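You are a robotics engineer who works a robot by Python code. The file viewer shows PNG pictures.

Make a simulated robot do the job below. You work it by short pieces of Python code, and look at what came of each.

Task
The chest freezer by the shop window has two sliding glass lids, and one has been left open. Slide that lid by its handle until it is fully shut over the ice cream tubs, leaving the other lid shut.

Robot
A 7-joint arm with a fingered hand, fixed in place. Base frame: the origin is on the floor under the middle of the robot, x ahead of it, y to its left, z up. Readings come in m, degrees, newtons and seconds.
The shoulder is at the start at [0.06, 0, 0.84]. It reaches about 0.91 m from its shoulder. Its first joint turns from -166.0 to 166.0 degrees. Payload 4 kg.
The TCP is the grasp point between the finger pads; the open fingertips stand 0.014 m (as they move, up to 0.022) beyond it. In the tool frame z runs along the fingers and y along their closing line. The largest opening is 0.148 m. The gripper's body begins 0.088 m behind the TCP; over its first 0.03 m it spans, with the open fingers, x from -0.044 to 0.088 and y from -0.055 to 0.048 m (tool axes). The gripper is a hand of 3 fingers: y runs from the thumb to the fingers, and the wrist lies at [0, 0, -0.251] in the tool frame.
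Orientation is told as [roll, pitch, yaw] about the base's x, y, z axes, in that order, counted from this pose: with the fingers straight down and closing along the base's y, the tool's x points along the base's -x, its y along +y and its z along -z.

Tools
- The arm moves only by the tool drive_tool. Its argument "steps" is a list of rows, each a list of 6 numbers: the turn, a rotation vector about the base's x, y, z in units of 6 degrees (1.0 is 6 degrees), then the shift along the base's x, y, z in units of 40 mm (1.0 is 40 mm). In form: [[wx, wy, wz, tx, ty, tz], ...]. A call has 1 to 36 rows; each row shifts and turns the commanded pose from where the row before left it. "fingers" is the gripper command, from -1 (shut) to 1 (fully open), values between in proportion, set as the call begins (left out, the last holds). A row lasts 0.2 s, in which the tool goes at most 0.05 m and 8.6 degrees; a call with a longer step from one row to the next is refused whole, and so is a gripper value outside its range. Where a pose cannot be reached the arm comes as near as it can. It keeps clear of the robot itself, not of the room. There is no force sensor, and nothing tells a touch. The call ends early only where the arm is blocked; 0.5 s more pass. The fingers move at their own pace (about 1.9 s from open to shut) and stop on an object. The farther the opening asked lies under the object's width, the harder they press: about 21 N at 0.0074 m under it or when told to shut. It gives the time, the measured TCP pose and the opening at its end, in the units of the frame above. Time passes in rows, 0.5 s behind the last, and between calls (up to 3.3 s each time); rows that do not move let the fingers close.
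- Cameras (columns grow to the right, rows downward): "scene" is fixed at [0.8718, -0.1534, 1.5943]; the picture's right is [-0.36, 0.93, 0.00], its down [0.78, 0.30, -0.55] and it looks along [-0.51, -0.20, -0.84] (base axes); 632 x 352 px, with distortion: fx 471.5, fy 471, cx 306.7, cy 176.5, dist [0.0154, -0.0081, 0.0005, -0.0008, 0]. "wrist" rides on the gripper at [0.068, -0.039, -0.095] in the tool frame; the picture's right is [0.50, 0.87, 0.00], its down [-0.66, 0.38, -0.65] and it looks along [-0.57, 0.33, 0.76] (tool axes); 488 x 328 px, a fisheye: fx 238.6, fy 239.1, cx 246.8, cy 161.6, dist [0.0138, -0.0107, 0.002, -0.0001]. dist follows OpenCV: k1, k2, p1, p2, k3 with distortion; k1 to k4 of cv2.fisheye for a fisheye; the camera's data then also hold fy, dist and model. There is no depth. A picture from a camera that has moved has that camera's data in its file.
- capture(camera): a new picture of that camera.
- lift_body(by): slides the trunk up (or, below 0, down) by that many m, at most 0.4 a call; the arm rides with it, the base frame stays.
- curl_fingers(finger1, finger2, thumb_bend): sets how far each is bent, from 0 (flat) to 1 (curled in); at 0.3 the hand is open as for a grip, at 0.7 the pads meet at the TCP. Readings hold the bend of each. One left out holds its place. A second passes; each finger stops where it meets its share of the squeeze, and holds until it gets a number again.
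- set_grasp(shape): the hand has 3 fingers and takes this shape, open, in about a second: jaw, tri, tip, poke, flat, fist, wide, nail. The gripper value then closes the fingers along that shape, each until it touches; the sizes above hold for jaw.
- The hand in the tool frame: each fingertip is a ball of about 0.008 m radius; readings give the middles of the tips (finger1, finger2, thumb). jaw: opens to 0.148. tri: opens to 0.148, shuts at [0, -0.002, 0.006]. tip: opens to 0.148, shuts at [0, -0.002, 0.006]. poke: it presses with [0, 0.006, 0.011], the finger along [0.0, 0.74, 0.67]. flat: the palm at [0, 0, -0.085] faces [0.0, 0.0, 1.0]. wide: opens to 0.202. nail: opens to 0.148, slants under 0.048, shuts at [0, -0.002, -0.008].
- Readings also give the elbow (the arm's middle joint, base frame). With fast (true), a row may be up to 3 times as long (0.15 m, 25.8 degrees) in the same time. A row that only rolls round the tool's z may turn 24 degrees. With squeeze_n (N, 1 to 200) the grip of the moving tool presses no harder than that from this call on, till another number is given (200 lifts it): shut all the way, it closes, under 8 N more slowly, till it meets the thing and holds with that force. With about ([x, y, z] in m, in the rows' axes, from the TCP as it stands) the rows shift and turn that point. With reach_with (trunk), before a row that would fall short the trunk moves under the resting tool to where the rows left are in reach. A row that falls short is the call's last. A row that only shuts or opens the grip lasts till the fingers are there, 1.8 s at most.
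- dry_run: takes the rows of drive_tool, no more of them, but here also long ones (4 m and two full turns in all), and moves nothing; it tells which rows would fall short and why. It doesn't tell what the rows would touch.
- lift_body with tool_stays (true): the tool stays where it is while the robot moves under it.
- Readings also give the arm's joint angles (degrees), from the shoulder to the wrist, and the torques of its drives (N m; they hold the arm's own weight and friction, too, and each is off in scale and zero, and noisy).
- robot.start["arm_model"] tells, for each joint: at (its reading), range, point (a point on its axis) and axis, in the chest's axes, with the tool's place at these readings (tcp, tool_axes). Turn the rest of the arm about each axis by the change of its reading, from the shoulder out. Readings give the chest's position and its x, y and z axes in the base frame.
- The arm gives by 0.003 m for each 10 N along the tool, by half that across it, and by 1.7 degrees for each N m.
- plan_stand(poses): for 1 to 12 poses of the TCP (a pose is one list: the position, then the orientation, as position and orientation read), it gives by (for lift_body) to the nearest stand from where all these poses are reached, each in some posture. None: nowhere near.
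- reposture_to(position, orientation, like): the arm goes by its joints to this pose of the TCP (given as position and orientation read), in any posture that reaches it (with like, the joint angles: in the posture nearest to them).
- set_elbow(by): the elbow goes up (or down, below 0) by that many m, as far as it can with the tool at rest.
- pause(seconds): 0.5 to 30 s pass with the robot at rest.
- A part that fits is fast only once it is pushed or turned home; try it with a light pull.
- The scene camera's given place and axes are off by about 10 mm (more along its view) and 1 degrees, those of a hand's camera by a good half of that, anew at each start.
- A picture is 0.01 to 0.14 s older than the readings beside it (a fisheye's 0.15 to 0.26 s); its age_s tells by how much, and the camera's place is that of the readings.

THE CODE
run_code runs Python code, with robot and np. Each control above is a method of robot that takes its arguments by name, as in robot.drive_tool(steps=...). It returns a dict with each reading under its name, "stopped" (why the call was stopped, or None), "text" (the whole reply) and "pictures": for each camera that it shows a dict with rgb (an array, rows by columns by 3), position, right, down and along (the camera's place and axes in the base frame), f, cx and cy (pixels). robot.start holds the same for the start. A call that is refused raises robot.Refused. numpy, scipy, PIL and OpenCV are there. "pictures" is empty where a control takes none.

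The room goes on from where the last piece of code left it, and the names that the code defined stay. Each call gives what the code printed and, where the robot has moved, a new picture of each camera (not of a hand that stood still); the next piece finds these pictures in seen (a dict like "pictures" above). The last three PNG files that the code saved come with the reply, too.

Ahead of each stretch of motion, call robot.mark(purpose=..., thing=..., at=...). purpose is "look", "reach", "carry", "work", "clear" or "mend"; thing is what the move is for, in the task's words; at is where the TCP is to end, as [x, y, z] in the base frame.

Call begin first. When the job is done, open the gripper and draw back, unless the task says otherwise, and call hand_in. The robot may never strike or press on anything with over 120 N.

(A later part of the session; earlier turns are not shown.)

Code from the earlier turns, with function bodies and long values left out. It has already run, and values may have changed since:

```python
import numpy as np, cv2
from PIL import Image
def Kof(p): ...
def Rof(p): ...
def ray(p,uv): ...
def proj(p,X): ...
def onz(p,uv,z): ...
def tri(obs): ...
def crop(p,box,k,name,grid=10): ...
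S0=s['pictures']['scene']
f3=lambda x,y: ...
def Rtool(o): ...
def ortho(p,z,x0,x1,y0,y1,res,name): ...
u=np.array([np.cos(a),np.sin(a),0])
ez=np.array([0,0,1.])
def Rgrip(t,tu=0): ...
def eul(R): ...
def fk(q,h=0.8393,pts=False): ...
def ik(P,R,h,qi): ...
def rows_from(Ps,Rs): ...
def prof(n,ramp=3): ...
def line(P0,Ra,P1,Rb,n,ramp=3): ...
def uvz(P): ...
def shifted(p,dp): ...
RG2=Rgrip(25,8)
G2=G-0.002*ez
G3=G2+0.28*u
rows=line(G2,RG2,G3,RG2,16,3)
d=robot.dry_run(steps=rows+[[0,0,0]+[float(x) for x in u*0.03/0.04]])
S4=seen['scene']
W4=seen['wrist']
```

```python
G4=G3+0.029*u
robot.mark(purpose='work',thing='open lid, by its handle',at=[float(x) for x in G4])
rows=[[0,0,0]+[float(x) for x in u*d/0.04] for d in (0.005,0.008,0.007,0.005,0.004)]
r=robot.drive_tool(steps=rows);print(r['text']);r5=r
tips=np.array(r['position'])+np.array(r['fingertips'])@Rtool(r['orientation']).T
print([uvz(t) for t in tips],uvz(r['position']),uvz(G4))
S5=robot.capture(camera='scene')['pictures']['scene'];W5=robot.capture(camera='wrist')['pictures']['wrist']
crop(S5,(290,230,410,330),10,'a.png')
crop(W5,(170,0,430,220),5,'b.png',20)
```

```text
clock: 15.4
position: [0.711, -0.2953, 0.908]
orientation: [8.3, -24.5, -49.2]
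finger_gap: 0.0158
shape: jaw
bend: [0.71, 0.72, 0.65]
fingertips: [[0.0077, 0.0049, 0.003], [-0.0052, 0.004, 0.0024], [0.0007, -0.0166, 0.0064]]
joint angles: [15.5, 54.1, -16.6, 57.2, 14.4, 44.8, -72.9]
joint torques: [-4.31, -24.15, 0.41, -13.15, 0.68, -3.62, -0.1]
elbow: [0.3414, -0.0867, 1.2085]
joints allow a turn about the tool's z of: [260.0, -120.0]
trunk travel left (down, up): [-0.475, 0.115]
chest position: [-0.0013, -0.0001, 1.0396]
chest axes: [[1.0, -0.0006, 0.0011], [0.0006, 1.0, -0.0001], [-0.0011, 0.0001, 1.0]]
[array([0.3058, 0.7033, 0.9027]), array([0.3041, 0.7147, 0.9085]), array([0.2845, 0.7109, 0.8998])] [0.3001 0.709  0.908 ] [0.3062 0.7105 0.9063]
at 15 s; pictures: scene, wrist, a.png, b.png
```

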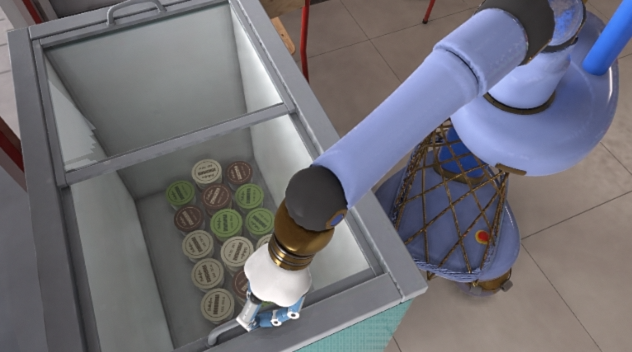

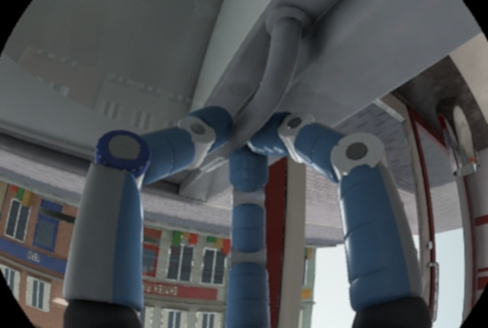

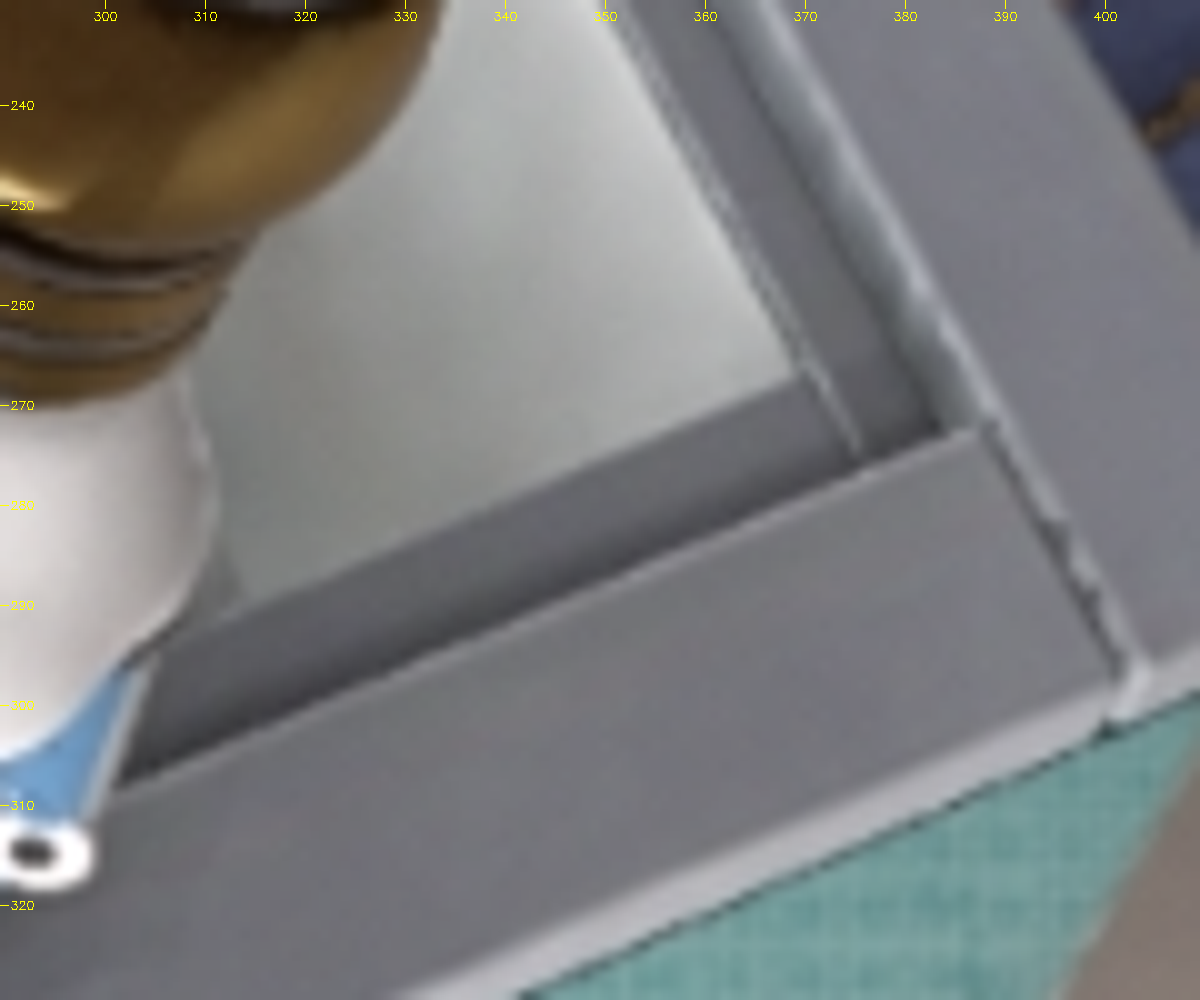

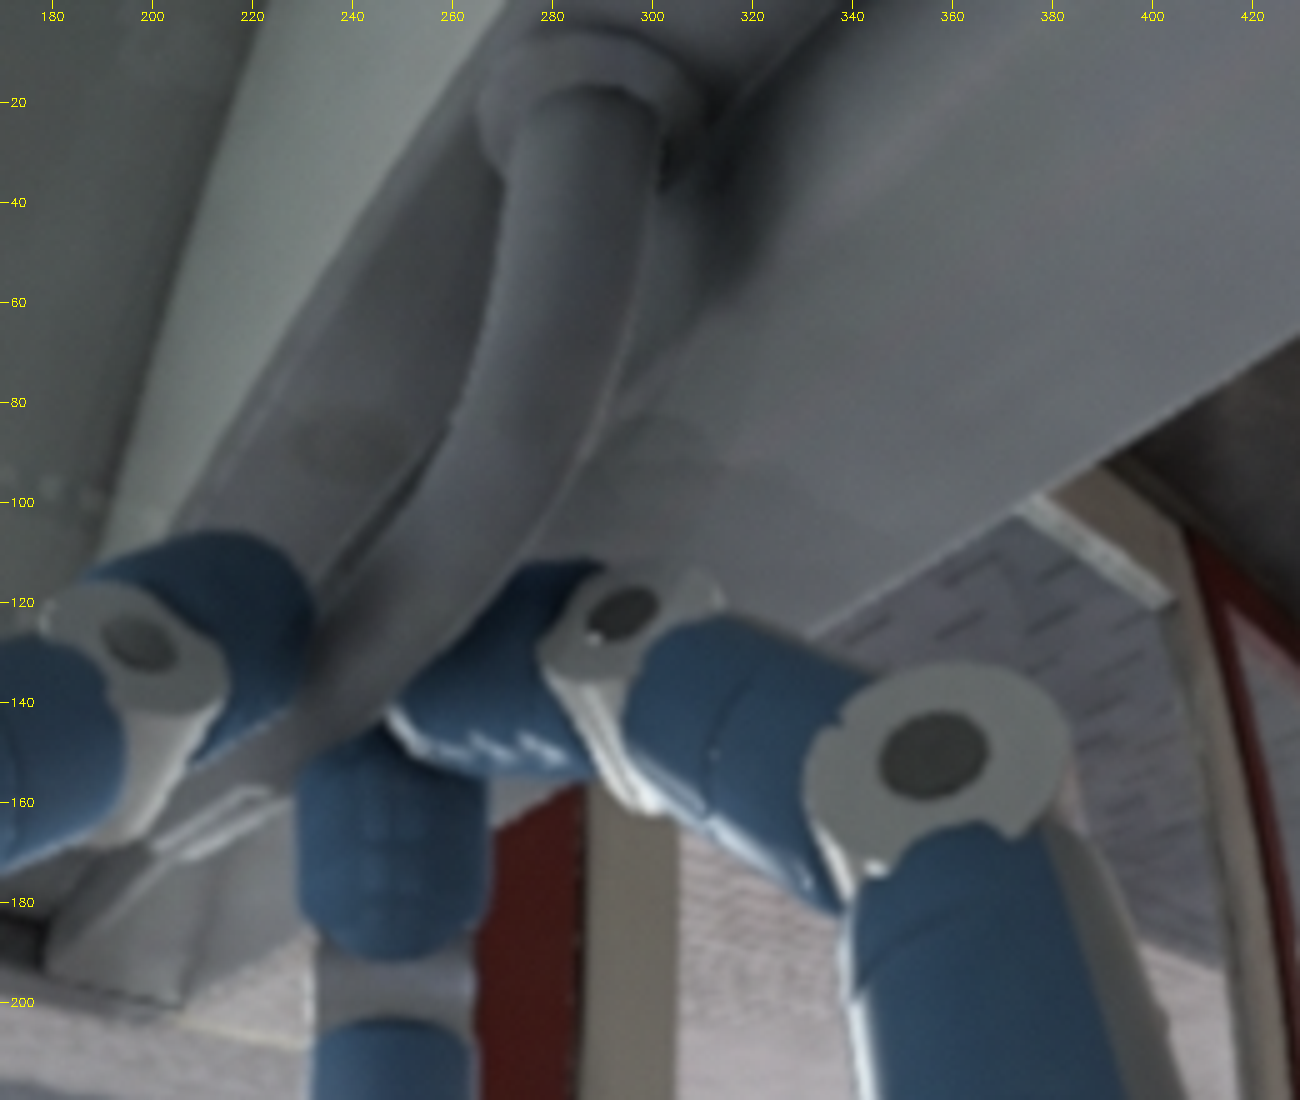

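```python
G5=G4-0.14*RG2[:,2]+0.01*ez
robot.mark(purpose='clear',thing='handle of the lid',at=[float(x) for x in G5])
r=robot.drive_tool(steps=[[0]*6],fingers=-0.3);print(r['text'])
if r['finger_gap']>0.04:
    r=robot.drive_tool(steps=line(G4,RG2,G5,RG2,7,2),fingers=1);print(r['text'])
```

```text
clock: 16.9
position: [0.7174, -0.2929, 0.9067]
orientation: [8.5, -24.7, -49.1]
finger_gap: 0.0509
shape: jaw
bend: [0.56, 0.57, 0.56]
fingertips: [[0.0289, 0.0165, 0.0054], [-0.0274, 0.0166, 0.0063], [-0.0002, -0.0351, 0.0054]]
joint angles: [15.5, 54.6, -16.5, 56.4, 14.6, 44.7, -73.0]
joint torques: [0.79, -22.66, -1.25, -7.66, -0.02, -0.56, 0.0]
elbow: [0.3395, -0.0887, 1.2057]
joints allow a turn about the tool's z of: [260.0, -120.0]
trunk travel left (down, up): [-0.475, 0.115]
chest position: [0.0009, -0.0012, 1.0393]
chest axes: [[1.0, 0.0001, -0.0001], [-0.0001, 1.0, 0.0], [0.0001, 0.0, 1.0]]
clock: 18.6
position: [0.6617, -0.2626, 1.0436]
orientation: [8.5, -24.7, -49.1]
finger_gap: 0.1471
shape: jaw
bend: [0.3, 0.3, 0.31]
fingertips: [[0.0708, 0.0415, 0.0058], [-0.0707, 0.0408, 0.0062], [-0.0005, -0.0823, 0.0063]]
joint angles: [11.9, 35.8, -18.2, 66.3, 10.4, 53.5, -71.5]
joint torques: [0.31, -18.58, -0.93, -8.28, -0.03, -0.48, 0.03]
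elbow: [0.2781, -0.0551, 1.2936]
joints allow a turn about the tool's z of: [270.0, -110.0]
trunk travel left (down, up): [-0.475, 0.115]
chest position: [0.0008, -0.0011, 1.0393]
chest axes: [[1.0, 0.0, 0.0], [0.0, 1.0, -0.0001], [0.0, 0.0001, 1.0]]
at 19 s; pictures: scene, wrist
```

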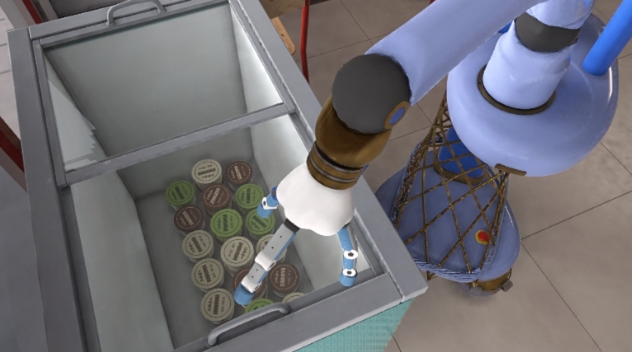

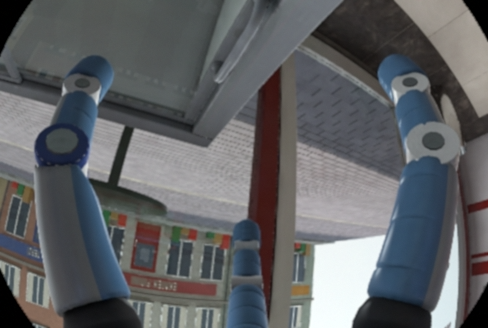

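```python
S6=robot.capture(camera='scene')['pictures']['scene'];W6=robot.capture(camera='wrist')['pictures']['wrist']
def cr(p,b,k): return np.array(Image.fromarray(p['rgb']).crop(b).resize(((b[2]-b[0])*k,(b[3]-b[1])*k),Image.BICUBIC))
Image.fromarray(np.vstack([np.hstack([cr(p,(340,245,410,305),9) for p in (S5,S6)]),np.hstack([cr(p,(160,292,230,352),9) for p in (S5,S6)])])).save('a.png')
Image.fromarray(np.hstack([cr(p,(0,0,320,200),3) for p in (S0,S6)])).save('b.png')
crop(W6,(150,0,340,160),6,'c.png',20)
```

```text
at 19 s; pictures: a.png, b.png, c.png
```

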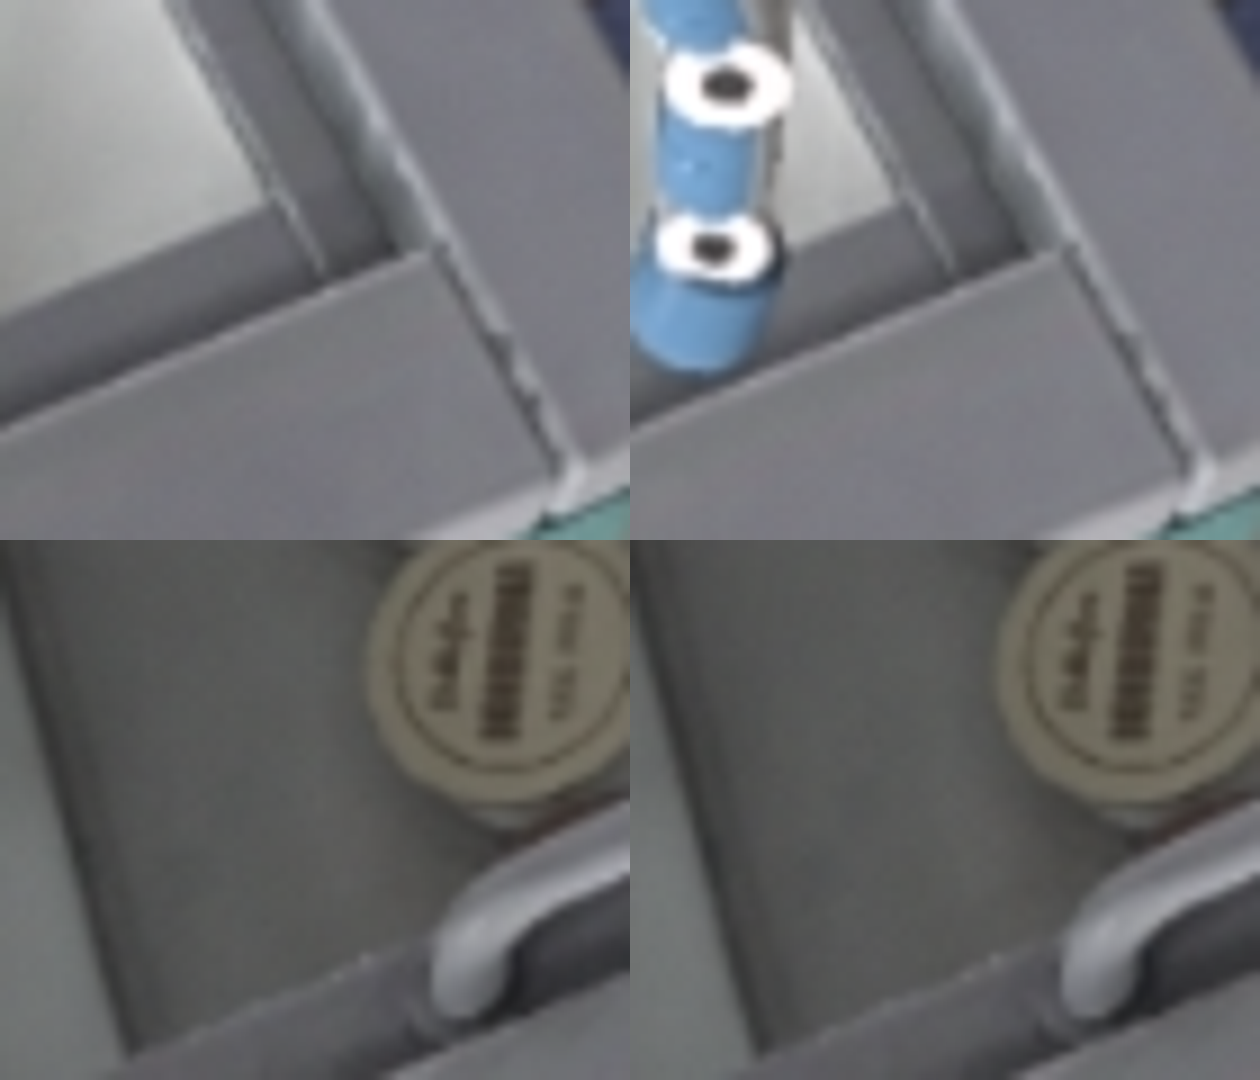

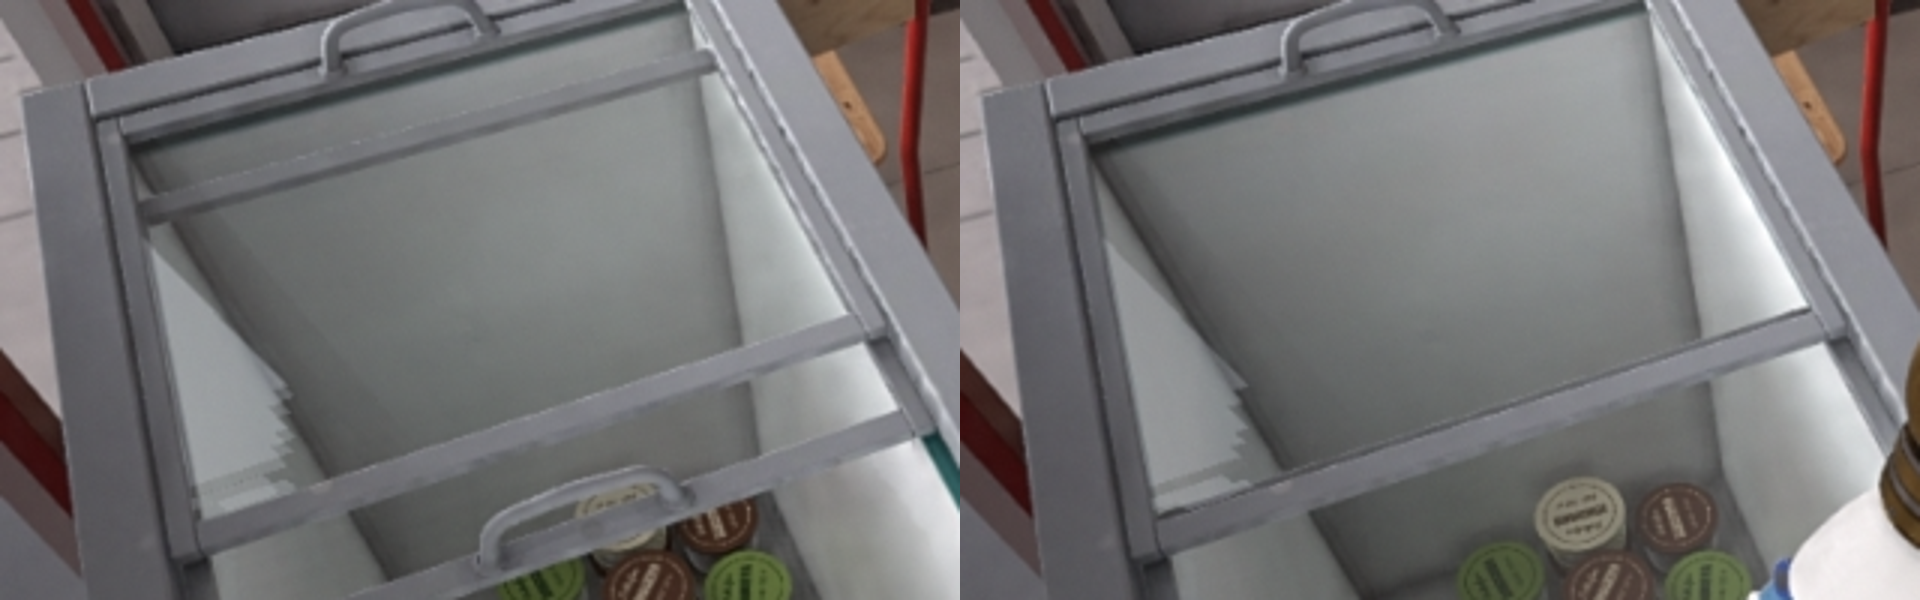

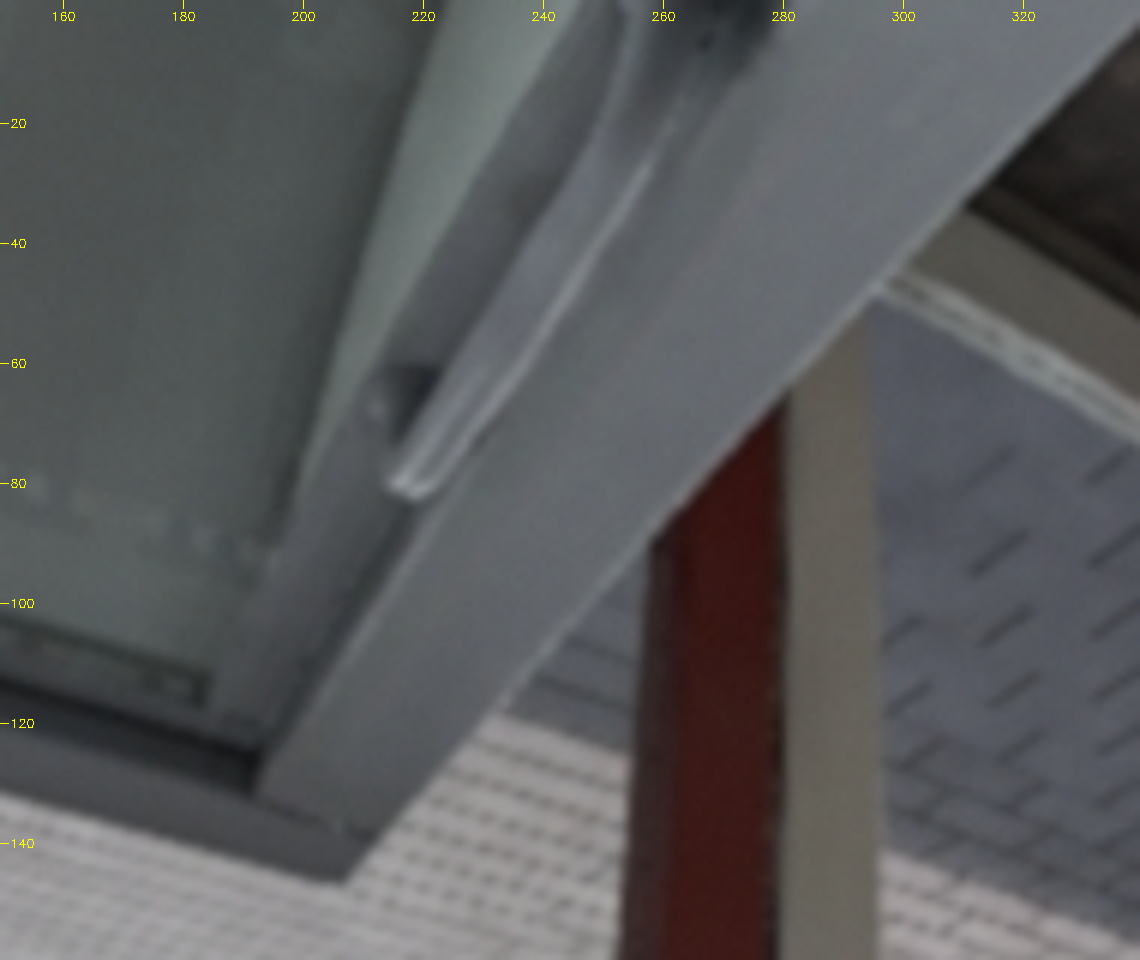

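Request:
hand_in()

```text
Handed in.
```

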